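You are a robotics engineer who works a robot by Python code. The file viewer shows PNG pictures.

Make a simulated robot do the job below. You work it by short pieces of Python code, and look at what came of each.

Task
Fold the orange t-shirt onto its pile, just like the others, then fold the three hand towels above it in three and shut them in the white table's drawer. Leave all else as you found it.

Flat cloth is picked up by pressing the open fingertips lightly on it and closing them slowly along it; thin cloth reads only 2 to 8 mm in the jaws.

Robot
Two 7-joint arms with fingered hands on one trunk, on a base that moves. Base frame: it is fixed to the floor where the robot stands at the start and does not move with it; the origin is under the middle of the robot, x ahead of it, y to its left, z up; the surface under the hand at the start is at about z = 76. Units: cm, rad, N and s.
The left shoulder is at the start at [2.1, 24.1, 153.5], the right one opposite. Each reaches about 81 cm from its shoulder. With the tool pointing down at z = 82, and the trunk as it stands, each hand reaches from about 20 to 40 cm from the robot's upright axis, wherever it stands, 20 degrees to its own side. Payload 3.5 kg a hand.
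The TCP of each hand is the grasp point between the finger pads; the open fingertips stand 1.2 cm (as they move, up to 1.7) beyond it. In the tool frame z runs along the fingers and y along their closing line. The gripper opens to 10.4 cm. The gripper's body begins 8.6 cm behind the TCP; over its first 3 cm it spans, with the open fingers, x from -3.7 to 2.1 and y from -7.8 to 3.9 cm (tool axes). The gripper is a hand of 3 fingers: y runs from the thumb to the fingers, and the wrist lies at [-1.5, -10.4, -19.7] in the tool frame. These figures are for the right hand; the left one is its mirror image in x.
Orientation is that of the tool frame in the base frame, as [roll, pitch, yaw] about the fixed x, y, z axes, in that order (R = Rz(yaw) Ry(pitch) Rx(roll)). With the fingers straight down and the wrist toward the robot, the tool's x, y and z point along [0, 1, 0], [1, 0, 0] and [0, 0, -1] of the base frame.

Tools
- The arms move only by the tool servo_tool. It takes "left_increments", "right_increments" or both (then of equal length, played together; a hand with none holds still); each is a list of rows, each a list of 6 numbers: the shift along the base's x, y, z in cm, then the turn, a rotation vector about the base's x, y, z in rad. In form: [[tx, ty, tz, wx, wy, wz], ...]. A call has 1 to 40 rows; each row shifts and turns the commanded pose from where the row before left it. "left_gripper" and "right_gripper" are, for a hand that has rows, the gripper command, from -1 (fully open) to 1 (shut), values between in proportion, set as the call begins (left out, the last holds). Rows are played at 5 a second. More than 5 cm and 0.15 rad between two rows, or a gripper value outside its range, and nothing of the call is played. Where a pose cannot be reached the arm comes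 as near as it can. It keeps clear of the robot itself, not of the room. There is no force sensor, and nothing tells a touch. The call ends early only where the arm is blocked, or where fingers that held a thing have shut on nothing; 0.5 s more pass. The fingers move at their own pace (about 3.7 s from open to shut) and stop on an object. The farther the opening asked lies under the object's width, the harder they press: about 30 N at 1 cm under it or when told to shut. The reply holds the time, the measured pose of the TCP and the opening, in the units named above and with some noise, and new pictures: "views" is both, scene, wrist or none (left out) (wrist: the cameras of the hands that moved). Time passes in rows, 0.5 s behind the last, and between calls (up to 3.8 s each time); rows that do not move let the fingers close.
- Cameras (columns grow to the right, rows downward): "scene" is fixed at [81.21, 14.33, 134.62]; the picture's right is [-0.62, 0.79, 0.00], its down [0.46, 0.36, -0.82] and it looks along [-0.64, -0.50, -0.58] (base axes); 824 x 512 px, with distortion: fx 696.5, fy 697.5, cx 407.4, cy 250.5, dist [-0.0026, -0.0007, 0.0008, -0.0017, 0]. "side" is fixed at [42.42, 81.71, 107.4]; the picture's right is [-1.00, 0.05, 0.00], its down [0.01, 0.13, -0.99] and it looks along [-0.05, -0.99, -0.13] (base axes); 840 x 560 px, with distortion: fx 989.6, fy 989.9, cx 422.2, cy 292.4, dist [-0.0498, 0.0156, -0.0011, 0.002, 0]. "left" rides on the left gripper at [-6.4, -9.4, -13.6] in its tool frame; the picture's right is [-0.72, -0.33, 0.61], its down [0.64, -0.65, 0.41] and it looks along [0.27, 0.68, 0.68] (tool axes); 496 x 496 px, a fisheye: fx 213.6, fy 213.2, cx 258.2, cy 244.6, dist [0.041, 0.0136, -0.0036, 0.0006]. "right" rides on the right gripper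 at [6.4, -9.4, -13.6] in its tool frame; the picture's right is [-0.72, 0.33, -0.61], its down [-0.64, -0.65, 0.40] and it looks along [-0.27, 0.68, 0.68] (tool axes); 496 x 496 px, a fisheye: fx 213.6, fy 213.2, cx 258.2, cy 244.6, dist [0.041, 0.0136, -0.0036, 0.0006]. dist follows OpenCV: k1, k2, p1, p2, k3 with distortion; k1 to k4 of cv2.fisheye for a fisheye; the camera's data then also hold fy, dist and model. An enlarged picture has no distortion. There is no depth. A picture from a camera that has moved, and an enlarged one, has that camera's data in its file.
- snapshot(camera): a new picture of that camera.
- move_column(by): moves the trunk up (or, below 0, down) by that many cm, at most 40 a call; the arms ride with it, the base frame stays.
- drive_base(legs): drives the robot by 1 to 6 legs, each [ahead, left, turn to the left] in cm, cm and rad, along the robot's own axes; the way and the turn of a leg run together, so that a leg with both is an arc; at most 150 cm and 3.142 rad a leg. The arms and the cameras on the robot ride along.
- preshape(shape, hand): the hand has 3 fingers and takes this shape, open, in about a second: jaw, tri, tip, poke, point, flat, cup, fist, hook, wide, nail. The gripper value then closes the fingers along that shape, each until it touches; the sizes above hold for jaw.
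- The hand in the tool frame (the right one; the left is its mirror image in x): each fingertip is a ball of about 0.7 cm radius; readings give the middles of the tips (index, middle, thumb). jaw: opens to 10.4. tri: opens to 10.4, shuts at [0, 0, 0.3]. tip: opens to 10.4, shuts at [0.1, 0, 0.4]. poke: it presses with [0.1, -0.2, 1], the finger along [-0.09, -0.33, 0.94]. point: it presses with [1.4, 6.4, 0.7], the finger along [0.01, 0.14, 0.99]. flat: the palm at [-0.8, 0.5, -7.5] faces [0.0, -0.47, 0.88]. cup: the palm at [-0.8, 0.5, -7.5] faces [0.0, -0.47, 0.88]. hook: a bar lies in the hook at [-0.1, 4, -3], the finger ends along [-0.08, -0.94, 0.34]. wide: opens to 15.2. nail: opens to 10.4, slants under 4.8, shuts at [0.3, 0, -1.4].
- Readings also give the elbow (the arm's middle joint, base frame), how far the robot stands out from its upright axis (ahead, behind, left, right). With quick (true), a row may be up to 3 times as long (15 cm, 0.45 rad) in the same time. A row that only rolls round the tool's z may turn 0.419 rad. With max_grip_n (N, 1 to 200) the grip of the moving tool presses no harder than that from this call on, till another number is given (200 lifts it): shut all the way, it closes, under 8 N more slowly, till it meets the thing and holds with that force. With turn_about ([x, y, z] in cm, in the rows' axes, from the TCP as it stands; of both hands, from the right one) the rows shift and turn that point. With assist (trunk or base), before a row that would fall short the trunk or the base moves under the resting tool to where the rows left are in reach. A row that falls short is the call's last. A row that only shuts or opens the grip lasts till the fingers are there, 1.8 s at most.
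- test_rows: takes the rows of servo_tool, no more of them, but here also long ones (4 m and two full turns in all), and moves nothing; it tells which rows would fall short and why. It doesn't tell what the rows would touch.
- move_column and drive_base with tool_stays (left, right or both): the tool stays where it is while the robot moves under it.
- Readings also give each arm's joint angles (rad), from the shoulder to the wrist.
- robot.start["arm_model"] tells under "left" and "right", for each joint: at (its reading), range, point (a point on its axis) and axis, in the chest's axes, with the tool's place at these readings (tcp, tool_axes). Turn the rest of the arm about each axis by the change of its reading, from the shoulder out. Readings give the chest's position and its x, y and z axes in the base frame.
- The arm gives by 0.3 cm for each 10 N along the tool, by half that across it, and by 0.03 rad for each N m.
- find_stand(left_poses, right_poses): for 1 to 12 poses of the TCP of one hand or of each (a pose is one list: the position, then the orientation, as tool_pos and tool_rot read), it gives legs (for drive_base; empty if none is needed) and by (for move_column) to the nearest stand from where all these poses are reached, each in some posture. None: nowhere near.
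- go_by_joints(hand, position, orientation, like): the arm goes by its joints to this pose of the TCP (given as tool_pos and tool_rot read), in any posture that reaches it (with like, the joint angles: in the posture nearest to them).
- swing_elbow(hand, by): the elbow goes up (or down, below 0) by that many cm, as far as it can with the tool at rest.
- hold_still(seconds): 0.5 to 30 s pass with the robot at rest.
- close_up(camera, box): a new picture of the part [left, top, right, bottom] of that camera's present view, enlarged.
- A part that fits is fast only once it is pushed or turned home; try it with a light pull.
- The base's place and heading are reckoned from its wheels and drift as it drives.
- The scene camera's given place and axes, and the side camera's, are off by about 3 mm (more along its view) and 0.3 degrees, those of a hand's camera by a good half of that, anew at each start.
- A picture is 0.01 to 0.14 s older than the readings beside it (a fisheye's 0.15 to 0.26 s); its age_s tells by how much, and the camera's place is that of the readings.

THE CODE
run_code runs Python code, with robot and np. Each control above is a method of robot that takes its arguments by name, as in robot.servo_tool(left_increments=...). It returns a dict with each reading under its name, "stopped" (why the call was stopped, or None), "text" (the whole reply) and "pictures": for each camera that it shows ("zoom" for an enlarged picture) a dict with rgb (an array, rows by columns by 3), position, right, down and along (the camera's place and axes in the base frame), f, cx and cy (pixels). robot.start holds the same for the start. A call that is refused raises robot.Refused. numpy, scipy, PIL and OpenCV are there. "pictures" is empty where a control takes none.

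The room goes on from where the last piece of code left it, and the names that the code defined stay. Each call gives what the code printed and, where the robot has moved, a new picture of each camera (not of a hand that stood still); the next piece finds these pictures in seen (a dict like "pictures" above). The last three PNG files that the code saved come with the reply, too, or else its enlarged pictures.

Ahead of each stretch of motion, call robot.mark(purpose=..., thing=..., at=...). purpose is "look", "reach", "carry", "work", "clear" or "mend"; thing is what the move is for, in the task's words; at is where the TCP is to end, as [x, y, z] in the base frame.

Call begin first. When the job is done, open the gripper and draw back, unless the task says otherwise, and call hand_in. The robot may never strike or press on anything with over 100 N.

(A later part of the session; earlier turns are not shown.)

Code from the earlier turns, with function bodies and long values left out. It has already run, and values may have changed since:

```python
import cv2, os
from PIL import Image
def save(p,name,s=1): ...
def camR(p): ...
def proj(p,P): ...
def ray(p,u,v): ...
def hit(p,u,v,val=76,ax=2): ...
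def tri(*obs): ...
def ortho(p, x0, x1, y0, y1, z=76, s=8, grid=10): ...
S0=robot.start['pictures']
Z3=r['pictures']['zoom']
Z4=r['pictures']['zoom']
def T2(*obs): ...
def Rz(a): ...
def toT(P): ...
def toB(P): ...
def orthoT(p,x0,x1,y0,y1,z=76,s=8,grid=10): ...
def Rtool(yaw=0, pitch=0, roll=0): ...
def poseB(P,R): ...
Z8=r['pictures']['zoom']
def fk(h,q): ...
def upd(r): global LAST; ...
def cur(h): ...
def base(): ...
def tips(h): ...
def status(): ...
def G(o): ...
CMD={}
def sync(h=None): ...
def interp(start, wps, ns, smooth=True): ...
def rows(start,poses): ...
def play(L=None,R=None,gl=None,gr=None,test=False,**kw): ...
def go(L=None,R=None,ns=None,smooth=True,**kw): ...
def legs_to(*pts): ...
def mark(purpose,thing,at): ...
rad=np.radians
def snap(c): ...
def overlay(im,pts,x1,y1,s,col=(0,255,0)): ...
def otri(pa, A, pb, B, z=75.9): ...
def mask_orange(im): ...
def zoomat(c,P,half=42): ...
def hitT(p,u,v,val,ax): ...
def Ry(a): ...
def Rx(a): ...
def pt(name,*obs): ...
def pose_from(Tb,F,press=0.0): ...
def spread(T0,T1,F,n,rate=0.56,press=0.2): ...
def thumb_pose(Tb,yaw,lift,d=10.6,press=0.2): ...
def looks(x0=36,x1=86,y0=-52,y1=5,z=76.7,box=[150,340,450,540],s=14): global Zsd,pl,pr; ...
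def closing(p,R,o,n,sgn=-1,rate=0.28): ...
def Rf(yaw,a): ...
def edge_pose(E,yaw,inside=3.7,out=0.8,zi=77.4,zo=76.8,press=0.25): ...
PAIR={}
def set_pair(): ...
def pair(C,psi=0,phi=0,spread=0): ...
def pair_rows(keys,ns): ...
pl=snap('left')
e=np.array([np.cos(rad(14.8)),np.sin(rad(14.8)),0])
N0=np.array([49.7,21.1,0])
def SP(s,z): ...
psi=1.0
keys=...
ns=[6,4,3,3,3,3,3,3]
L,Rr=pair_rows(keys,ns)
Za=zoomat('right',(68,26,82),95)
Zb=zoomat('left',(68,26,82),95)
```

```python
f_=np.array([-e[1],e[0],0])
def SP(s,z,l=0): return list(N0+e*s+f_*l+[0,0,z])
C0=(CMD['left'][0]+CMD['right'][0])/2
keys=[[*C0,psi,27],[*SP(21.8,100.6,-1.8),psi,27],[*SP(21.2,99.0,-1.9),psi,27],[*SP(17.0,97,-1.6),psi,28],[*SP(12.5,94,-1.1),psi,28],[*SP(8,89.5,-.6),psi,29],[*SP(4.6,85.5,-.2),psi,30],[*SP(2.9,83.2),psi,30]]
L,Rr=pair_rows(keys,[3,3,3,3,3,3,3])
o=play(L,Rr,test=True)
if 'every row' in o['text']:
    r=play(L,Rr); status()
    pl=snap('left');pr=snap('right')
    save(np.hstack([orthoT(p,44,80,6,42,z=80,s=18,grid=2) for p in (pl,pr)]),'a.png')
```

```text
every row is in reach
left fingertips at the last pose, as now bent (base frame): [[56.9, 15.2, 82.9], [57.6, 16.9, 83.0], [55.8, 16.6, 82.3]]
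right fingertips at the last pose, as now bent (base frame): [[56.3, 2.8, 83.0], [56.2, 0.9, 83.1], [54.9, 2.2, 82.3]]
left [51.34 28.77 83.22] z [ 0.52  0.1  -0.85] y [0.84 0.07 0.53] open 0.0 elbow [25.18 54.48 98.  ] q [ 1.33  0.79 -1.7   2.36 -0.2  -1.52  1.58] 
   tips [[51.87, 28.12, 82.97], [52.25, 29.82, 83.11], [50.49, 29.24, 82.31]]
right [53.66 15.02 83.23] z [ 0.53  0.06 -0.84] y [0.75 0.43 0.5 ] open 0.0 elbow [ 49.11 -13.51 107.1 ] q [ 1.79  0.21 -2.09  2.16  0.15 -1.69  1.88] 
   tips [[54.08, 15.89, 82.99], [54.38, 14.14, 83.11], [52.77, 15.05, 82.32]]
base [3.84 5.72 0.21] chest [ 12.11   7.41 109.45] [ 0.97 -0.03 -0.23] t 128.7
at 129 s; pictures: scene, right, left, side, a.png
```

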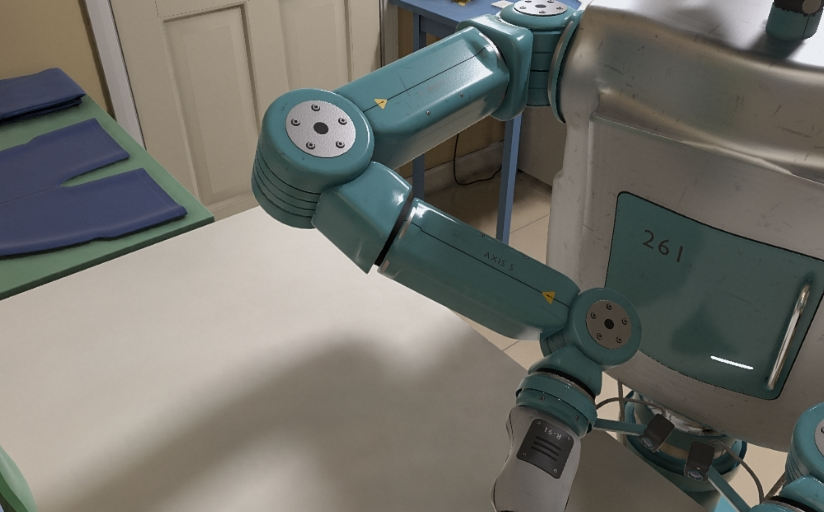

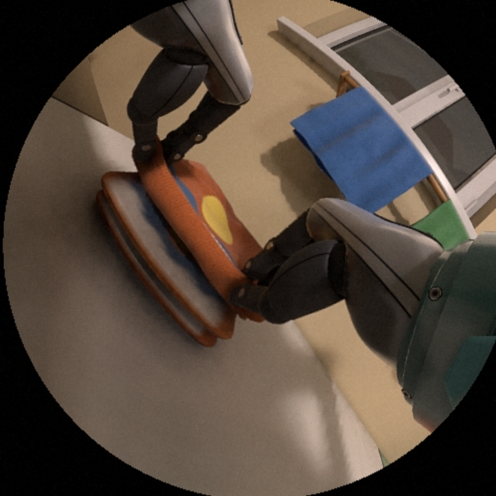

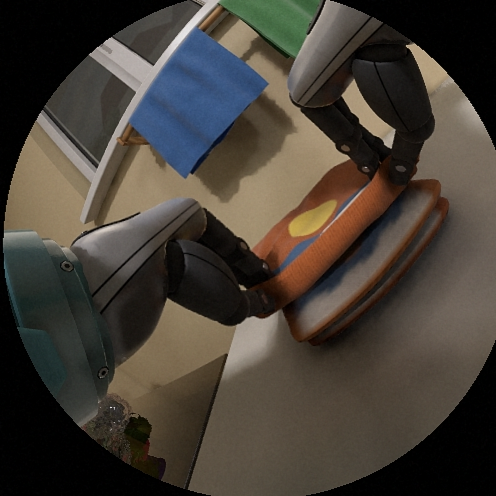

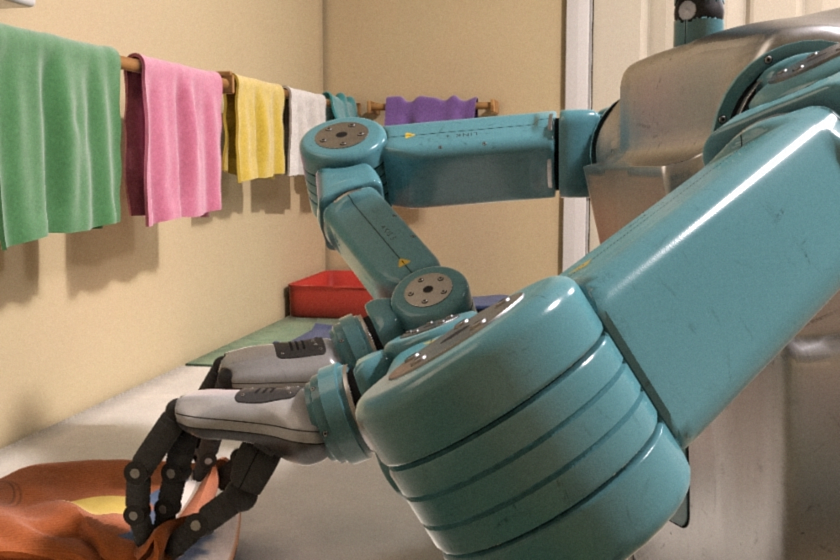

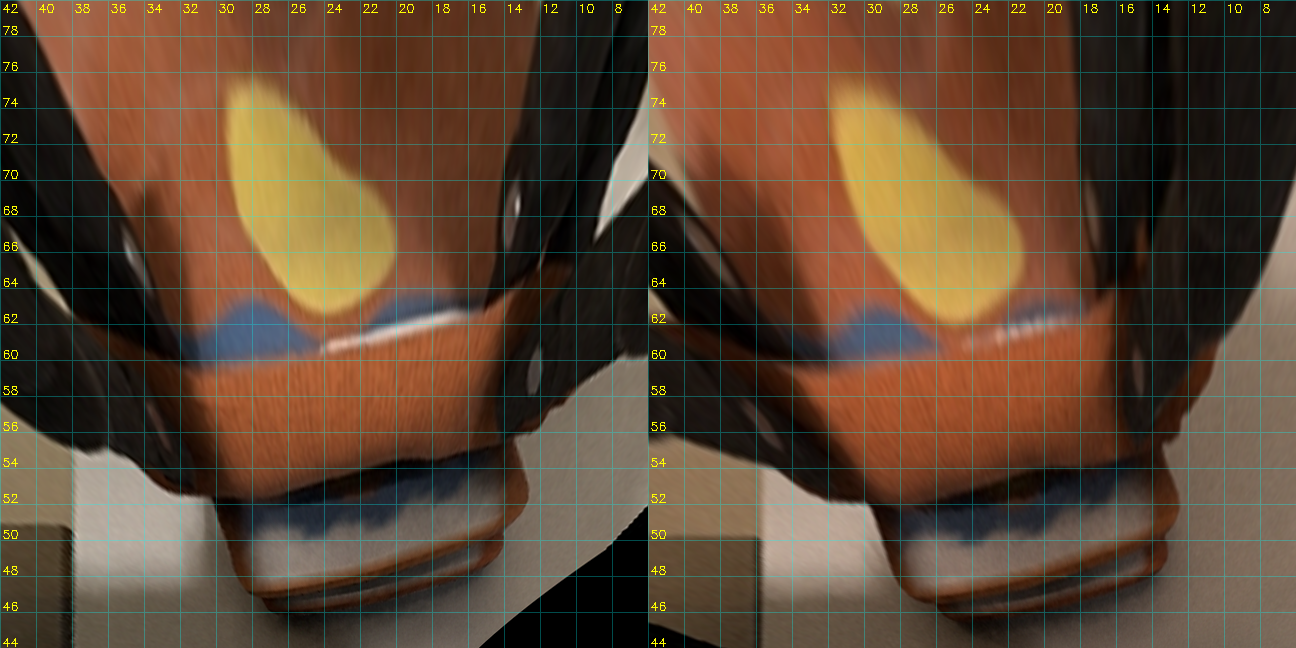

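```python
keys=[[*SP(2.9,83.2),psi,30],[*SP(1.7,82.6),psi,30]]
L,Rr=pair_rows(keys,[3]); o=play(L,Rr,test=True)
if 'every row' in o['text']: r=play(L,Rr)
mark('clear','orange t-shirt',SP(0,92))
keys=[[*SP(1.7,82.6),psi,30,0],[*SP(1.2,82.5),psi,20,0],[*SP(-0.7,82.1),psi,8,0],[*SP(-3.2,82.0),psi,0,0],[*SP(0,91),psi,-4,6]]
L,Rr=pair_rows(keys,[4,3,3,5]); o=play(L,Rr,test=True)
if 'every row' in o['text']:
    r=play(L,Rr,gl=G(2.4),gr=G(2.4)); status()
    pl=snap('left');pr=snap('right')
    save(np.hstack([orthoT(p,44,80,6,42,z=81,s=18,grid=2) for p in (pl,pr)]),'a.png')
    save(zoomat('left',(59,24,80),85),'b.png',1.6);save(zoomat('right',(59,24,80),85),'c.png',1.6)
```

```text
every row is in reach
left fingertips at the last pose, as now bent (base frame): [[55.7, 15.2, 82.3], [56.4, 16.8, 82.4], [54.6, 16.6, 81.7]]
right fingertips at the last pose, as now bent (base frame): [[55.1, 2.8, 82.4], [55.0, 0.9, 82.5], [53.7, 2.2, 81.7]]
every row is in reach
left fingertips at the last pose, as now bent (base frame): [[53.9, 18.2, 90.6], [54.7, 19.8, 90.3], [52.7, 19.6, 90.8]]
right fingertips at the last pose, as now bent (base frame): [[53.0, -0.2, 90.5], [52.9, -2.1, 90.6], [51.4, -0.8, 90.7]]
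left [47.99 30.97 90.96] z [-0.03  0.   -1.  ] y [ 1.    0.09 -0.03] open 2.38 elbow [ 26.09  56.24 106.2 ] q [ 1.65  0.85 -1.31  2.29  0.99 -1.57  1.26] 
   tips [[49.93, 30.54, 90.59], [49.78, 32.32, 90.54], [45.96, 30.78, 90.68]]
right [51.35 11.32 90.97] z [-0.02 -0.03 -1.  ] y [ 0.89  0.45 -0.03] open 2.39 elbow [ 48.48 -21.58 112.3 ] q [ 1.93  0.5  -1.62  2.16  1.06 -1.44  1.45] 
   tips [[52.72, 12.78, 90.48], [53.52, 11.16, 90.53], [49.53, 10.43, 90.7]]
base [3.83 5.72 0.21] chest [ 12.11   7.43 109.43] [ 0.97 -0.03 -0.23] t 133.9
at 134 s; pictures: scene, right, left, side, a.png, b.png, c.png
```

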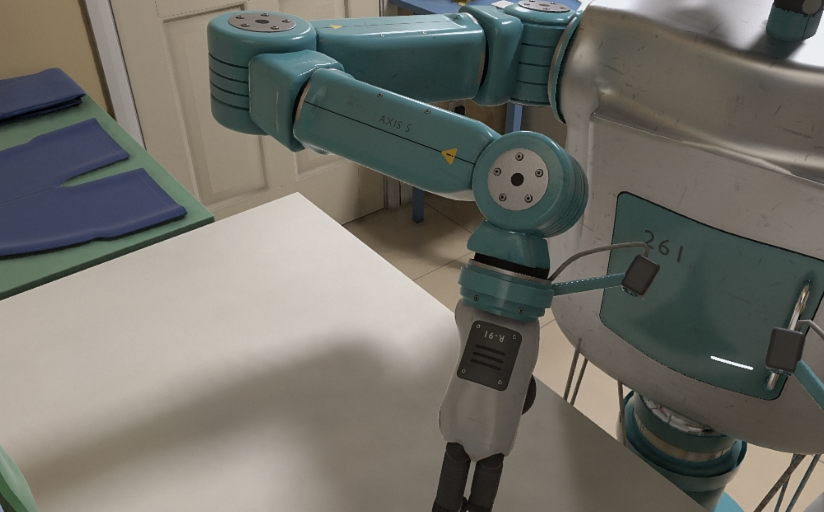

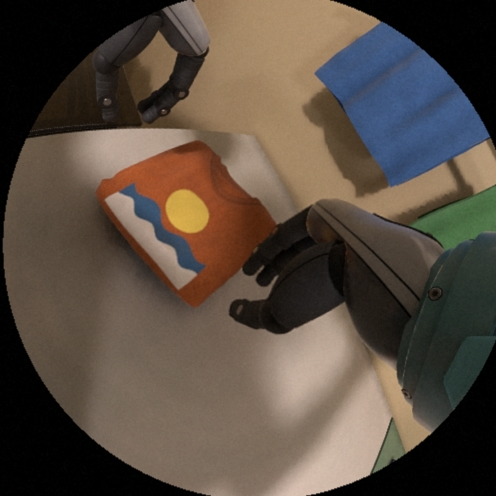

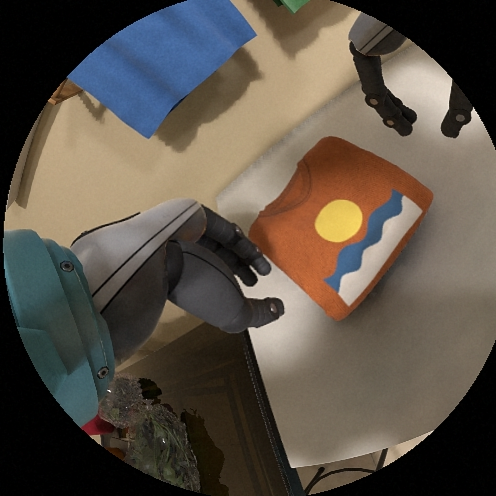

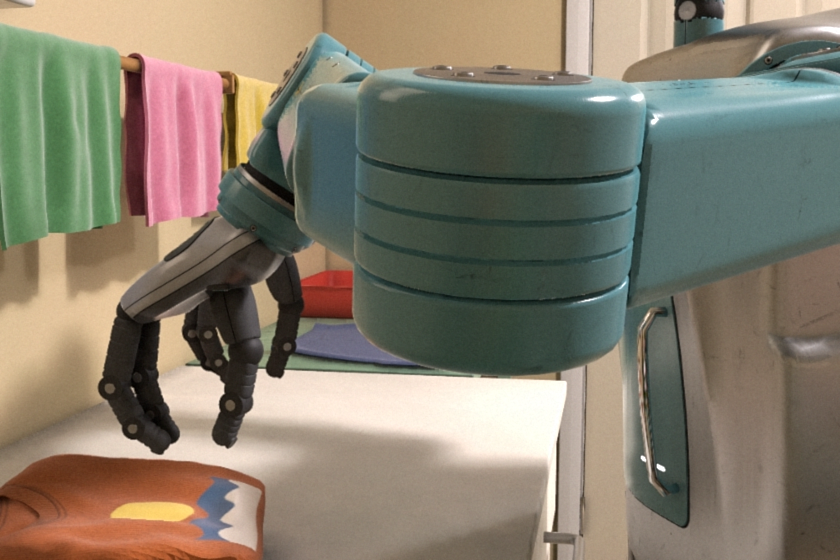

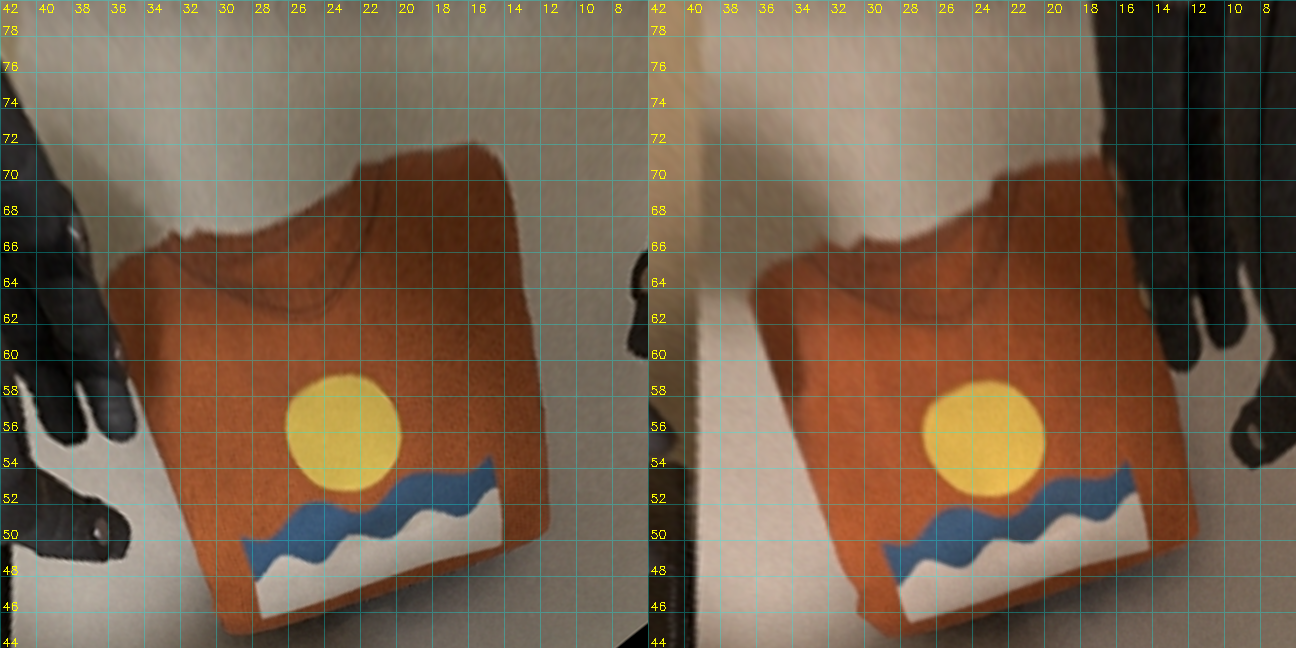

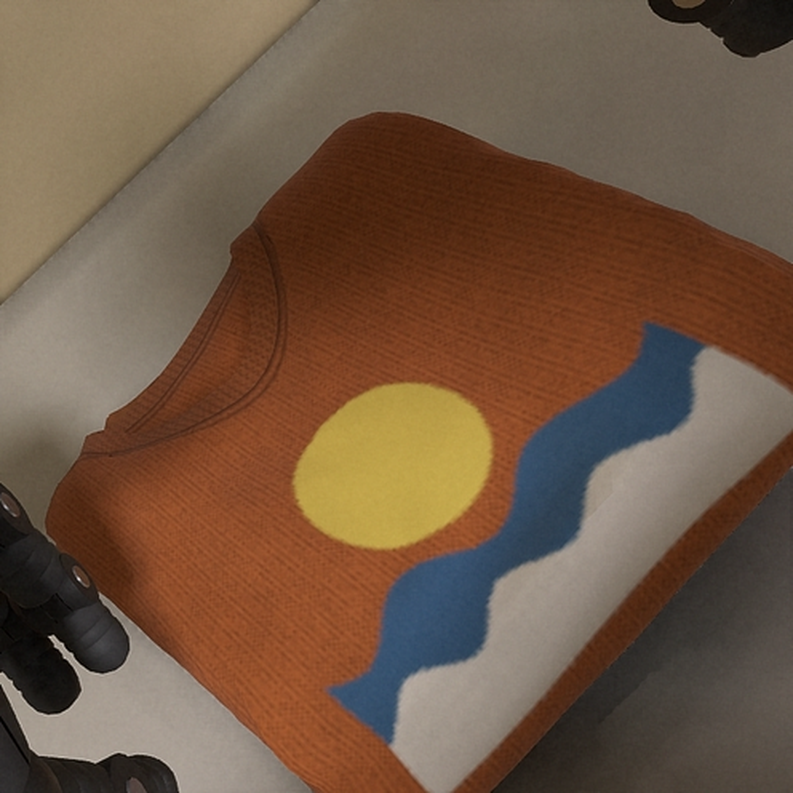

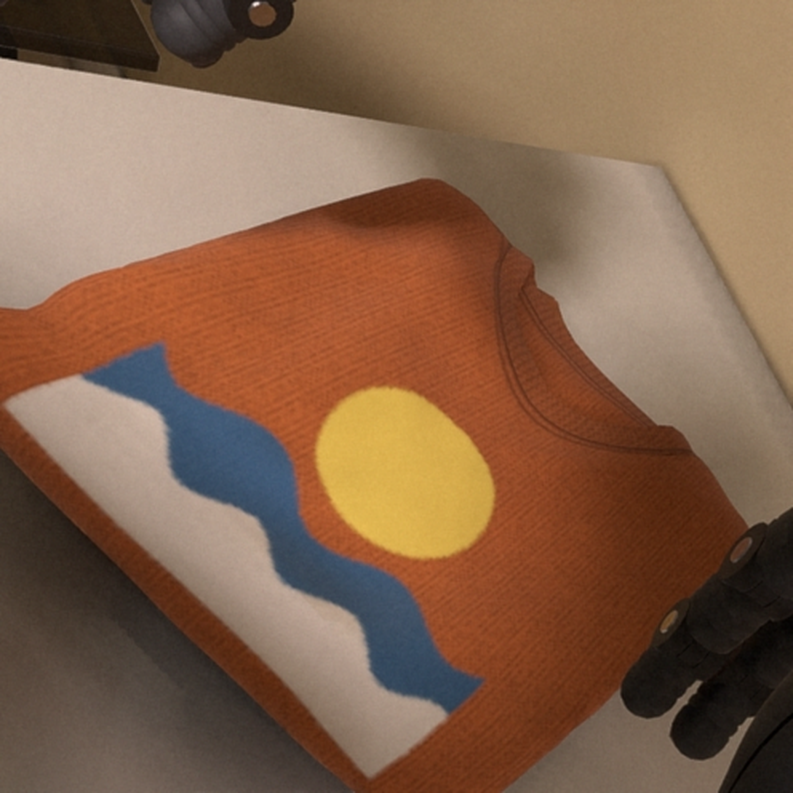

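```python
Zb=zoomat('left',(59,24,80),85);Za=zoomat('right',(59,24,80),85)
pt('wave L top',(Zb,329,689,1.6),(Za,162,343,1.6))
pt('wave R top',(Zb,645,323,1.6),(Za,486,678,1.6))
pt('collar R',(Zb,233,246,1.6),(Za,668,426,1.6))
pt('collar L',(Zb,87,436,1.6),(Za,533,262,1.6))
pt('sun',(Zb,394,466,1.6),(Za,405,472,1.6))
pt('print L',(pl,349,306,1),(pr,104,198,1))
pt('print R',(pl,421,206,1),(pr,178,289,1))
pt('shoulder R',(pl,328,137,1),(pr,277,226,1))
save(np.hstack([orthoT(p,40,80,6,42,z=82,s=18,grid=2) for p in (pl,pr)]),'a.png')
save(robot.close_up(camera='side',box=[0,400,300,560])['pictures']['zoom'],'b.png')
```

```text
wave L top [49.55 28.28 82.03] [0.06, 0.06]
wave R top [53.87 15.26 82.13] [0.03, 0.03]
collar R [67.87 22.22 82.76] [0.21, 0.21]
collar L [67.48 32.56 80.45] [0.07, 0.07]
sun [54.83 22.81 82.06] [0.05, 0.05]
print L [45.38 27.29 81.55] [0.05, 0.05]
print R [49.55 14.2  81.86] [0.33, 0.33]
shoulder R [66.64 15.99 84.47] [0.08, 0.08]
at 134 s; pictures: a.png, b.png
```

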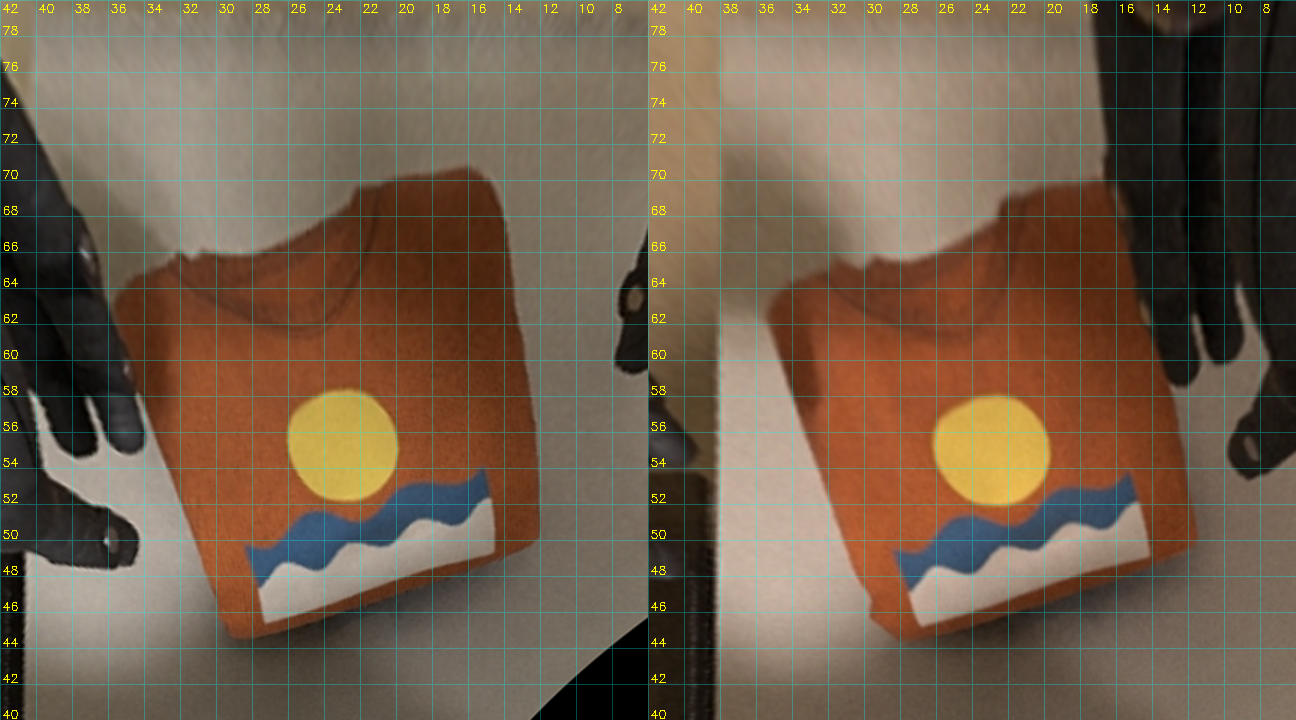

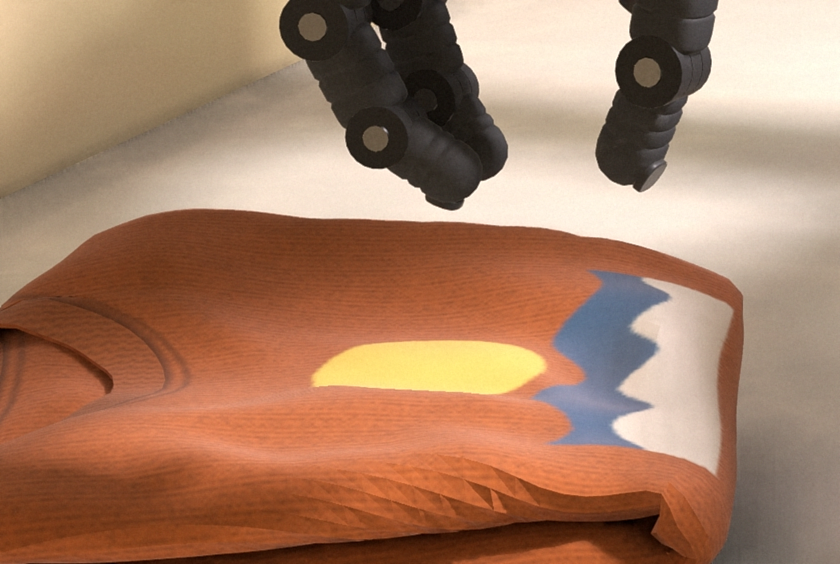

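```python
mark('look','orange t-shirt',(64,8,86))
Rw=[((64,7,86),Rtool(rad(75),rad(25)))]
o=go(None,Rw,[7],test=True)
if 'every row' in o['text']:
    r=go(None,Rw,[7],gr=G(8)); status()
    Zr=zoomat('right',(61,16,80),80); save(Zr,'a.png',2)
```

```text
every row is in reach
right fingertips at the last pose, as now bent (base frame): [[64.2, -6.2, 86.5], [65.7, -7.0, 86.5], [63.1, -9.6, 84.9]]
left [47.98 30.98 90.96] z [-0.03  0.   -1.  ] y [ 1.    0.09 -0.03] open 2.38 elbow [ 26.09  56.24 106.3 ] q [ 1.65  0.85 -1.31  2.29  0.99 -1.57  1.26] 
   tips [[49.93, 30.55, 90.59], [49.77, 32.33, 90.54], [45.96, 30.79, 90.68]]
right [64.04  7.07 86.04] z [ 0.11  0.41 -0.91] y [0.24 0.87 0.42] open 8.17 elbow [ 43.84 -32.26 104.2 ] q [ 1.58  0.88 -1.56  1.67  2.06 -0.44 -0.74] 
   tips [[64.61, 11.5, 87.64], [66.25, 11.03, 87.67], [63.03, 2.95, 83.69]]
base [3.83 5.72 0.21] chest [ 12.08   7.43 109.5 ] [ 0.97 -0.03 -0.23] t 136.0
at 136 s; pictures: scene, right, side, a.png
```

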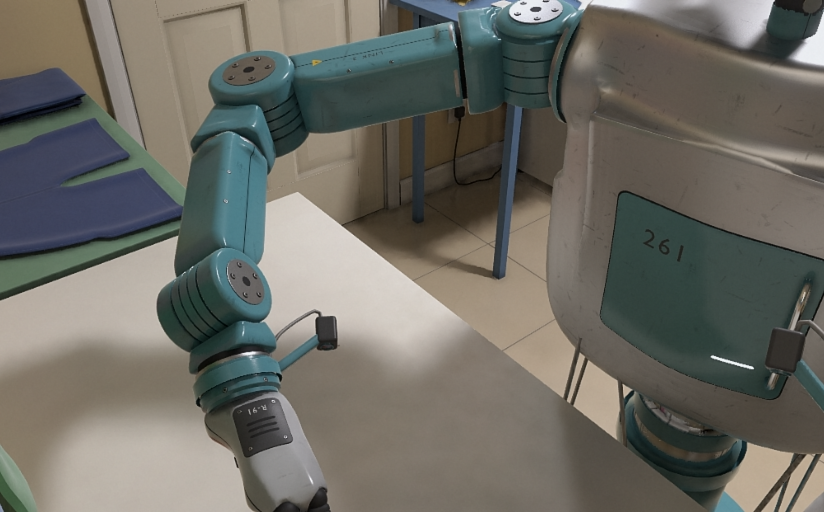

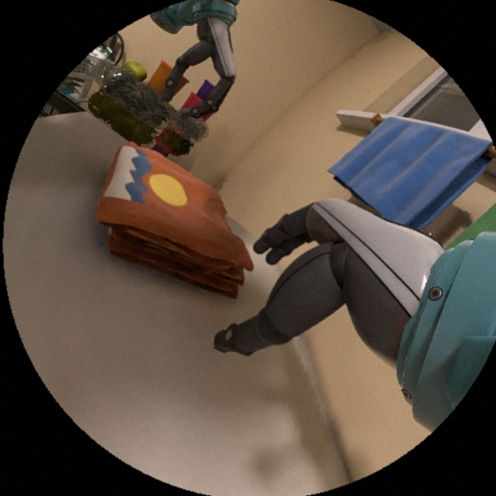

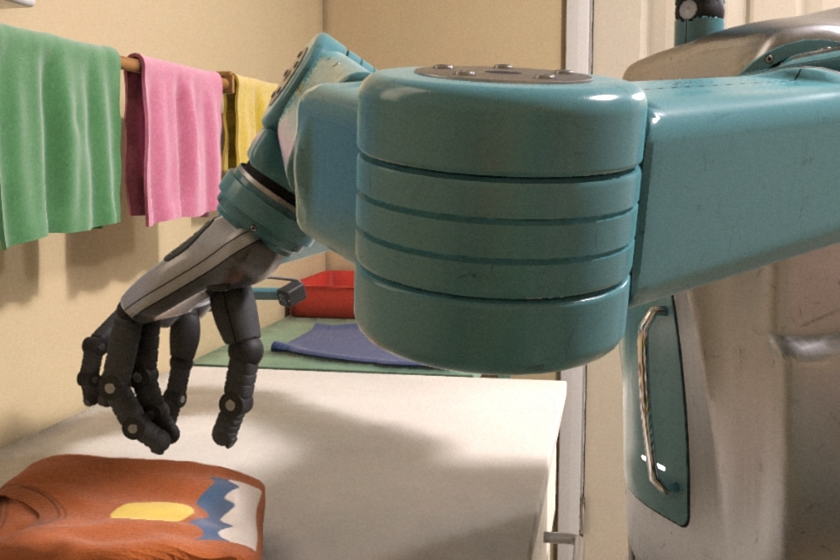

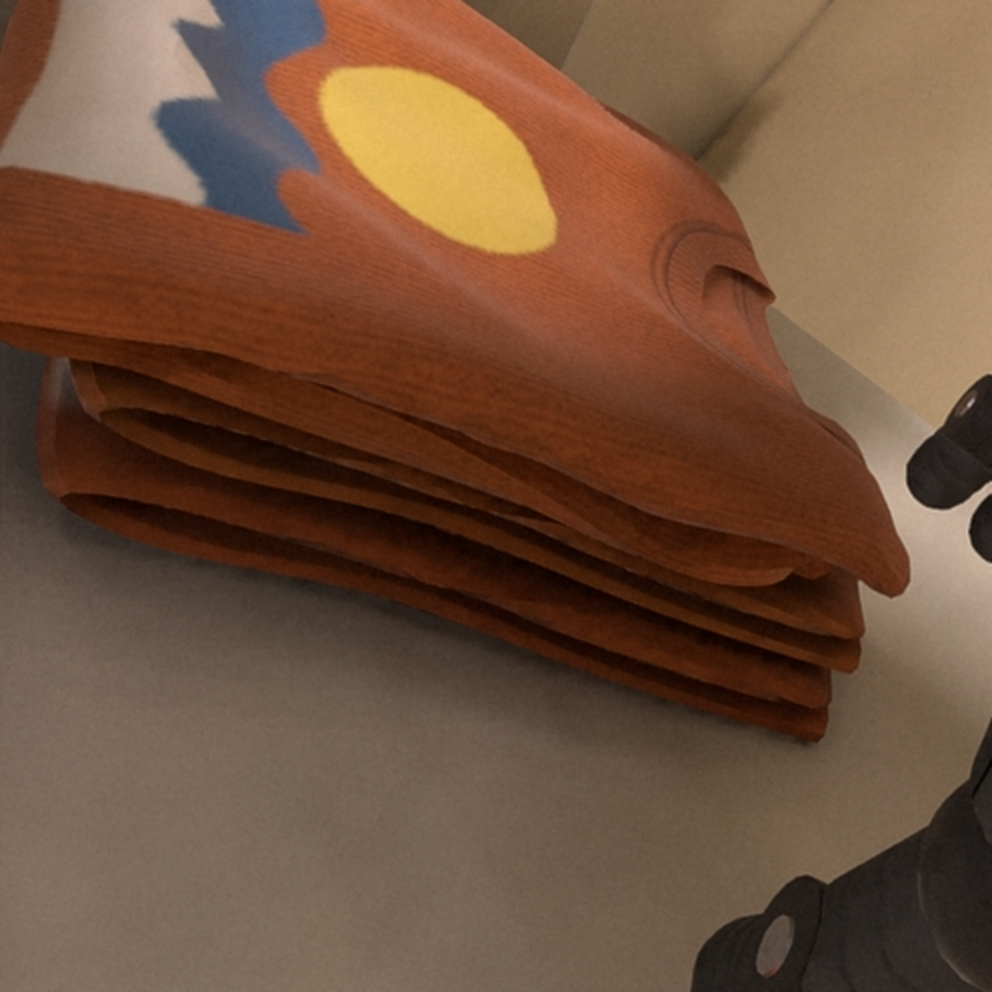

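```python
mark('work','orange t-shirt',SP(15,81))
RL=Rtool(rad(-5)); RR=Rtool(rad(35))
Lw=[(SP(10,88,6.2),RL),(SP(12.5,85,6.2),RL),(SP(12.5,81.0,6.2),RL)]
Rw=[(SP(13,88.5,-8),Rtool(rad(42),rad(5))),(SP(12.5,85,-6),RR),(SP(12.5,81.0,-6),RR)]
ns=[6,3,5]
o=go(Lw,Rw,ns,test=True)
if 'every row' in o['text']:
    r=go(Lw,Rw,ns,gl=G(3.0),gr=G(3.0)); status()
    pl0=snap('left');pr0=snap('right')
```

```text
every row is in reach
left fingertips at the last pose, as now bent (base frame): [[67.2, 14.2, 80.6], [67.7, 15.9, 80.6], [63.7, 16.1, 80.7]]
right fingertips at the last pose, as now bent (base frame): [[70.0, 5.5, 80.6], [70.7, 3.9, 80.6], [61.3, 1.5, 80.7]]
left [60.16 30.21 81.94] z [ 0.  0. -1.] y [ 1.   -0.09  0.  ] open 2.95 elbow [ 29.88  52.01 101.8 ] q [ 1.5   0.65 -1.41  1.74  0.84 -1.14  0.89] 
   tips [[62.34, 29.45, 81.56], [62.43, 31.08, 81.6], [57.98, 30.47, 81.58]]
right [63.37 18.63 82.04] z [ 0.01  0.   -1.  ] y [0.82 0.57 0.01] open 3.08 elbow [ 49.18 -14.21 110.6 ] q [ 1.89  0.25 -1.94  1.5   1.05 -0.85  1.15] 
   tips [[64.74, 20.34, 81.63], [65.71, 18.88, 81.78], [61.47, 17.3, 81.68]]
base [3.83 5.72 0.21] chest [ 11.81   7.34 109.61] [ 0.97 -0.03 -0.23] t 139.4
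at 139 s; pictures: scene, right, left, side
```

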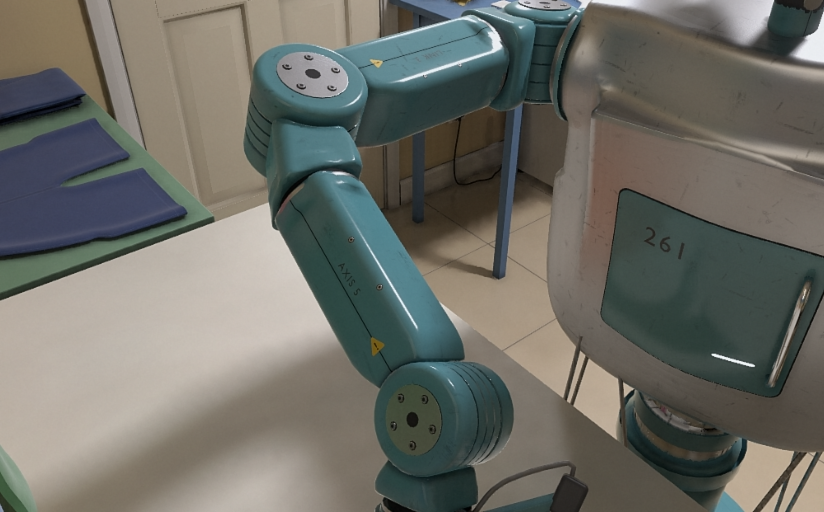

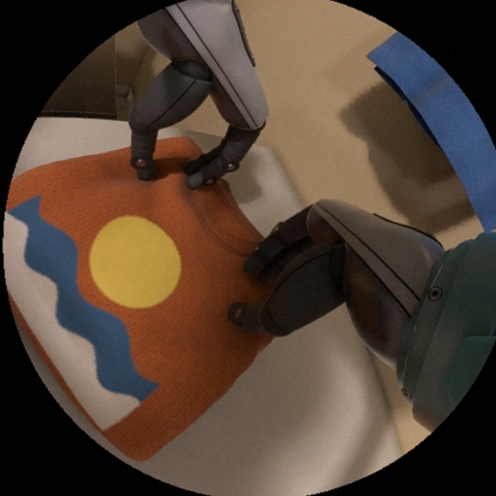

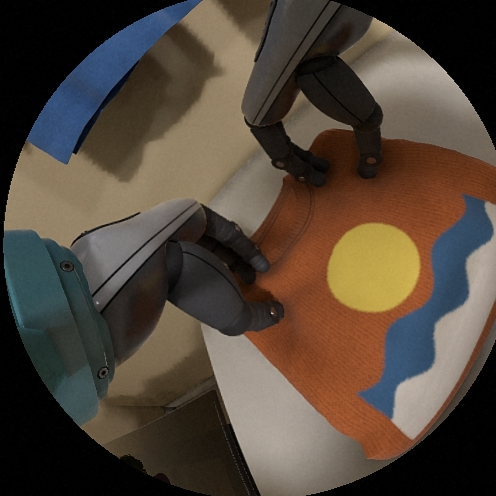

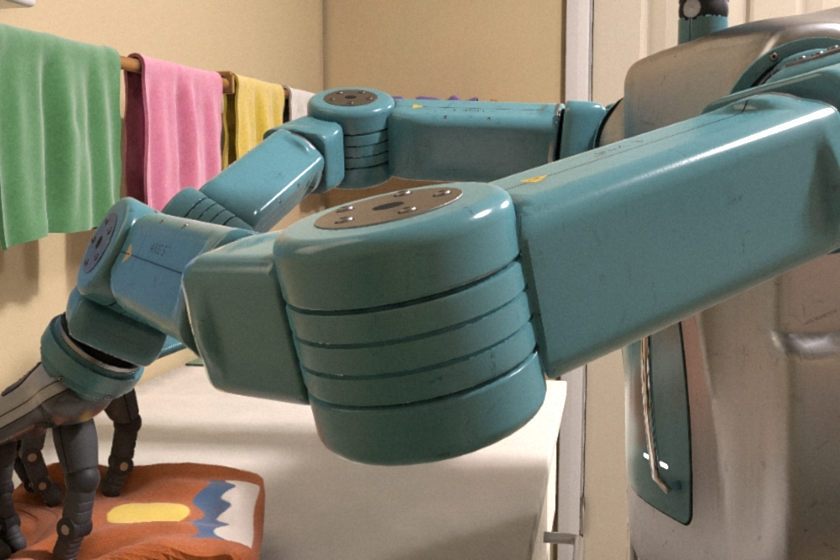

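```python
Lw=[(SP(12.5,81.85,6.2),RL),(SP(15.1,81.85,6.2),RL)]
Rw=[(SP(12.5,81.95,-6),RR),(SP(15.1,81.95,-6),RR)]
r=go(Lw,Rw,[2,6],smooth=False); status()
mark('clear','orange t-shirt',SP(12,92))
Lw=[(SP(15.1,85.5,6.4),RL),(SP(8,94,10),Rtool(rad(-10),rad(5)))]
Rw=[(SP(15.1,85.5,-6.2),RR),(SP(8,94,-14),Rtool(rad(40),rad(5)))]
r=go(Lw,Rw,[3,5]); status()
pl=snap('left');pr=snap('right')
save(np.hstack([orthoT(p,40,80,6,42,z=82,s=18,grid=2) for p in (pl,pr)]),'a.png')
Zb=zoomat('left',(59,24,80),85);Za=zoomat('right',(59,24,80),85); save(Zb,'b.png',1.6); save(Za,'c.png',1.6)
```

```text
left [62.65 30.86 81.96] z [-0.  0. -1.] y [ 1.   -0.09 -0.  ] open 2.29 elbow [ 30.99  51.25 102.2 ] q [ 1.53  0.61 -1.42  1.63  0.89 -1.1   0.82] 
   tips [[64.14, 30.14, 81.71], [64.54, 31.82, 81.65], [61.22, 30.94, 81.75]]
right [65.72 19.24 82.09] z [-0. -0. -1.] y [ 0.82  0.57 -0.  ] open 3.1 elbow [ 49.09 -13.   110.4 ] q [ 1.89  0.21 -1.94  1.37  1.15 -0.82  1.03] 
   tips [[67.02, 20.95, 81.87], [68.11, 19.61, 81.78], [64.21, 18.13, 81.95]]
base [3.84 5.72 0.21] chest [ 12.08   7.4  109.4 ] [ 0.97 -0.03 -0.23] t 141.7
left [54.82 32.86 93.95] z [ 0.09 -0.02 -1.  ] y [ 0.98 -0.17  0.09] open 3.15 elbow [ 25.08  57.03 107.2 ] q [ 1.69  0.9  -1.29  2.07  1.07 -1.25  0.82] 
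   tips [[56.95, 31.87, 93.89], [57.26, 33.59, 93.7], [52.58, 33.24, 93.48]]
right [61.01  9.74 94.01] z [ 0.07  0.05 -1.  ] y [0.76 0.64 0.09] open 3.02 elbow [ 46.16 -26.04 117.4 ] q [ 2.18  0.64 -1.89  1.94  1.2  -0.9   1.01] 
   tips [[62.34, 11.68, 93.8], [63.44, 10.3, 93.74], [59.25, 8.28, 93.47]]
base [3.84 5.72 0.21] chest [ 12.18   7.46 109.36] [ 0.97 -0.03 -0.24] t 144.3
at 144 s; pictures: scene, right, left, side, a.png, b.png, c.png
```

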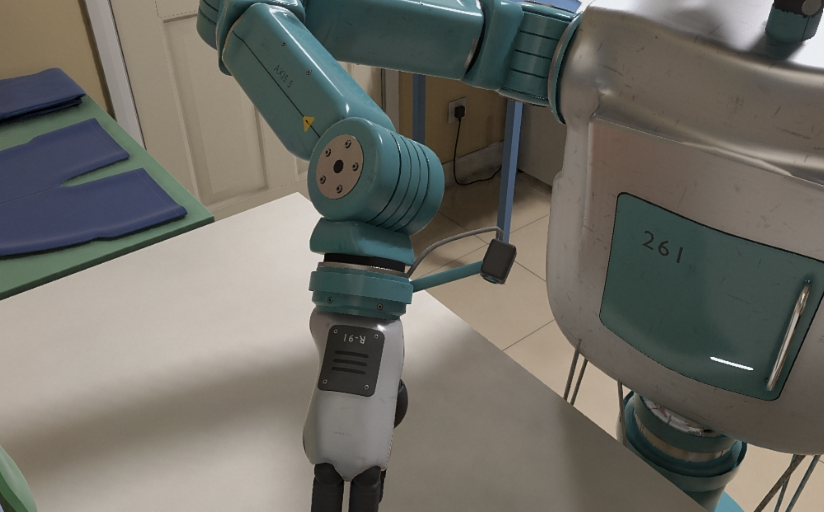

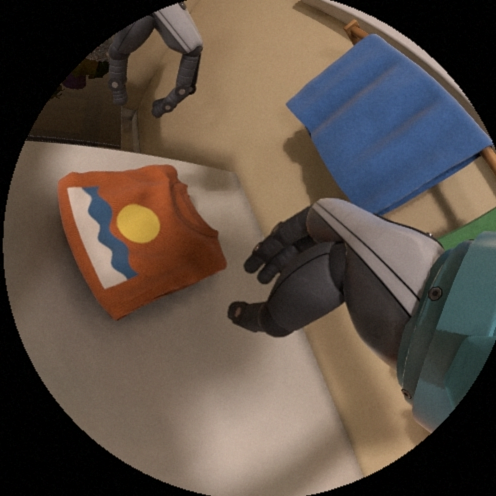

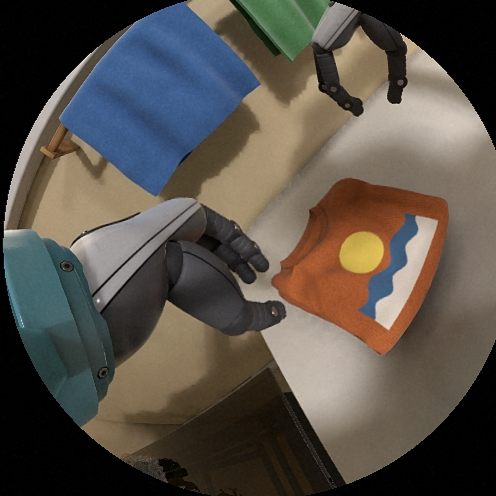

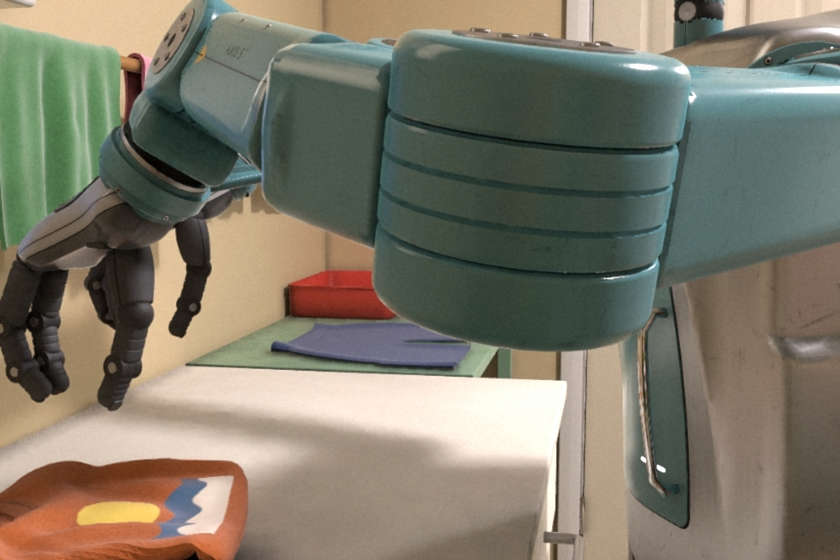

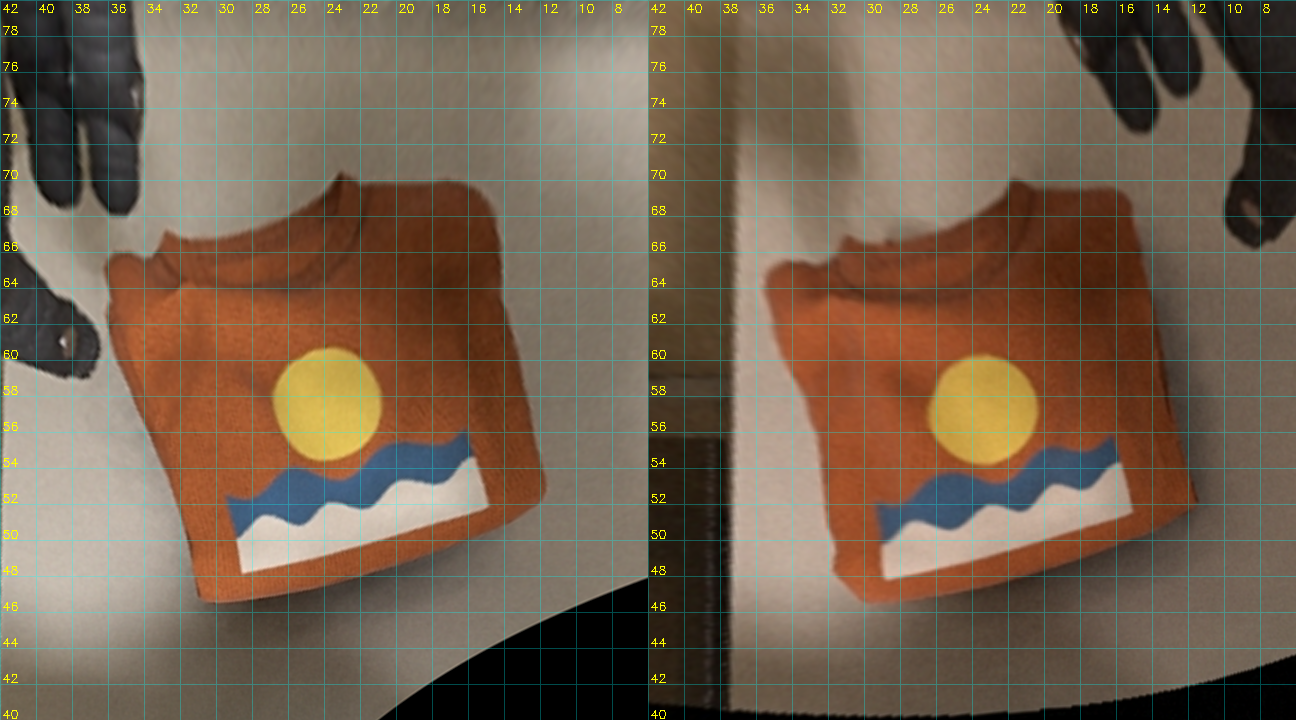

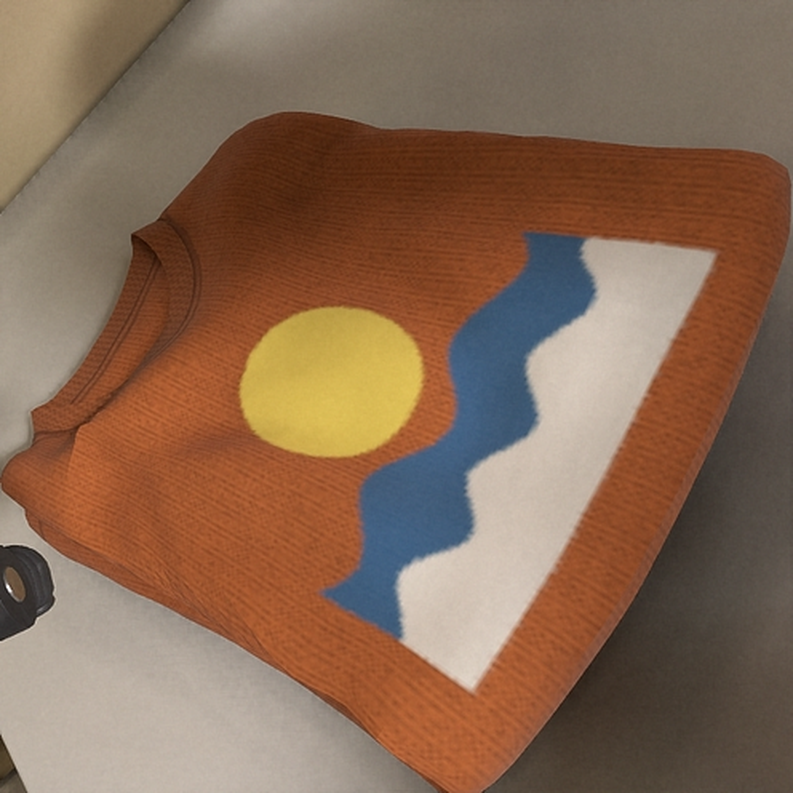

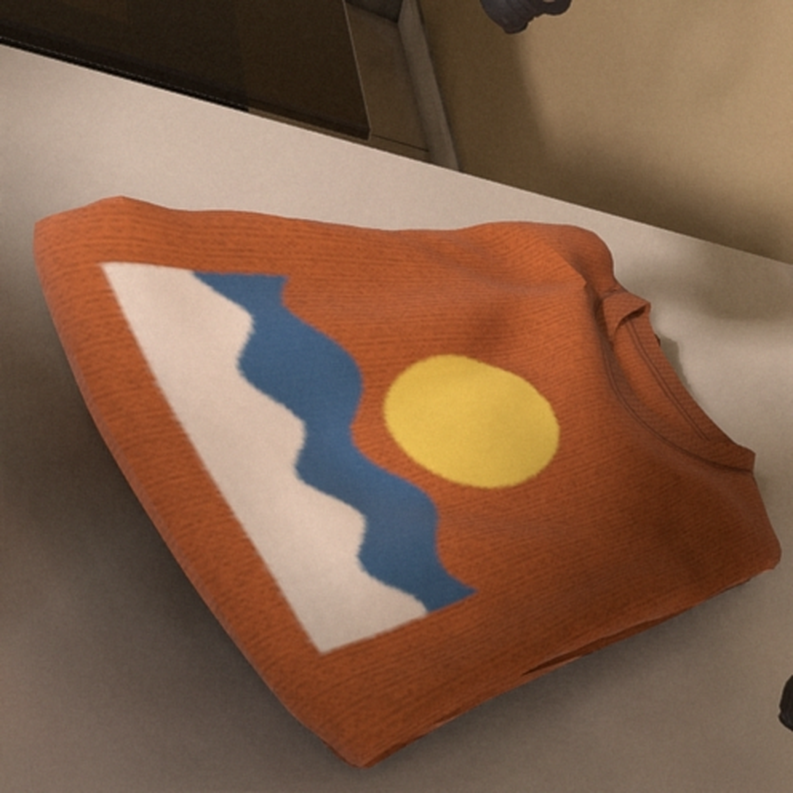

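```python
def vplane(p,u0,y0,y1,z0,z1,s=12,grid=5):
    H=int((z1-z0)*s);W=int((y1-y0)*s)
    zs=z1-(np.arange(H)+.5)/s; ys=y1-(np.arange(W)+.5)/s
    Z,Y=np.meshgrid(zs,ys,indexing='ij')
    uv=proj(p,toB(np.stack([np.full_like(Z,u0),Y,Z],-1))).astype(np.float32)
    im=cv2.remap(p['rgb'],uv[...,0],uv[...,1],cv2.INTER_CUBIC); ov=im.copy()
    for z in range(int(np.ceil(z0/grid)*grid),int(z1)+1,grid): cv2.line(ov,(0,int((z1-z)*s)),(W,int((z1-z)*s)),(0,255,255),1)
    for y in range(int(np.ceil(y0/grid)*grid),int(y1)+1,grid): cv2.line(ov,(int((y1-y)*s),0),(int((y1-y)*s),H),(0,255,255),1)
    im=cv2.addWeighted(im,.75,ov,.25,0)
    for z in range(int(np.ceil(z0/grid)*grid),int(z1)+1,grid): cv2.putText(im,str(z),(2,int((z1-z)*s)-2),0,.4,(255,255,0),1)
    for y in range(int(np.ceil(y0/grid)*grid),int(y1)+1,grid): cv2.putText(im,str(y),(int((y1-y)*s)+2,12),0,.4,(255,255,0),1)
    return im
fs=sorted(os.listdir('pics')); print(len(fs),fs[:14])
im=Image.open('pics/'+fs[3]); print(im.info)
save(np.vstack([vplane(p,28.2,-60,50,52,80,s=11) for p in (Z8,Z3,S0['right'])]),'a.png')
```

```text
728 ['000_left.json', '000_left.png', '000_right.json', '000_right.png', '000_scene.json', '000_scene.png', '000_side.json', '000_side.png', '001_left.json', '001_left.png', '001_right.json', '001_right.png', '001_scene.json', '001_scene.png']
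{}
at 144 s; pictures: a.png
```

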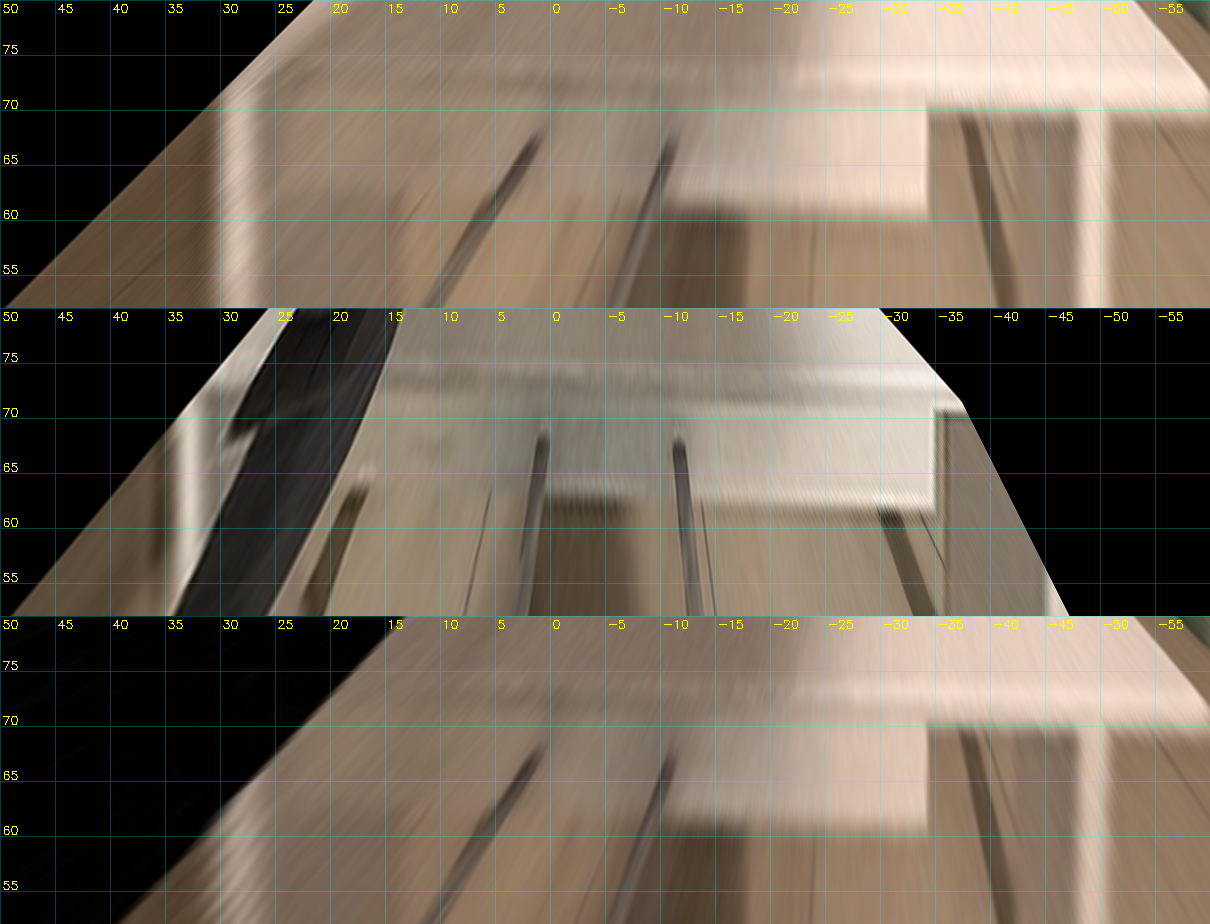

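```python
ZL=zoomat('left',(79,25,111),110); ZR=zoomat('right',(79,22,111),110)
save(ZL,'a.png',2); save(ZR,'b.png',2)
save(np.vstack([vplane(p,78.3,0,48,96,126,s=20,grid=2) for p in (ZL,ZR)]),'c.png')
print(toT(ZL['position']),toT(ZR['position']))
```

```text
[ 43.22  28.42 106.69] [ 48.68   7.91 106.68]
at 144 s; pictures: a.png, b.png, c.png
```

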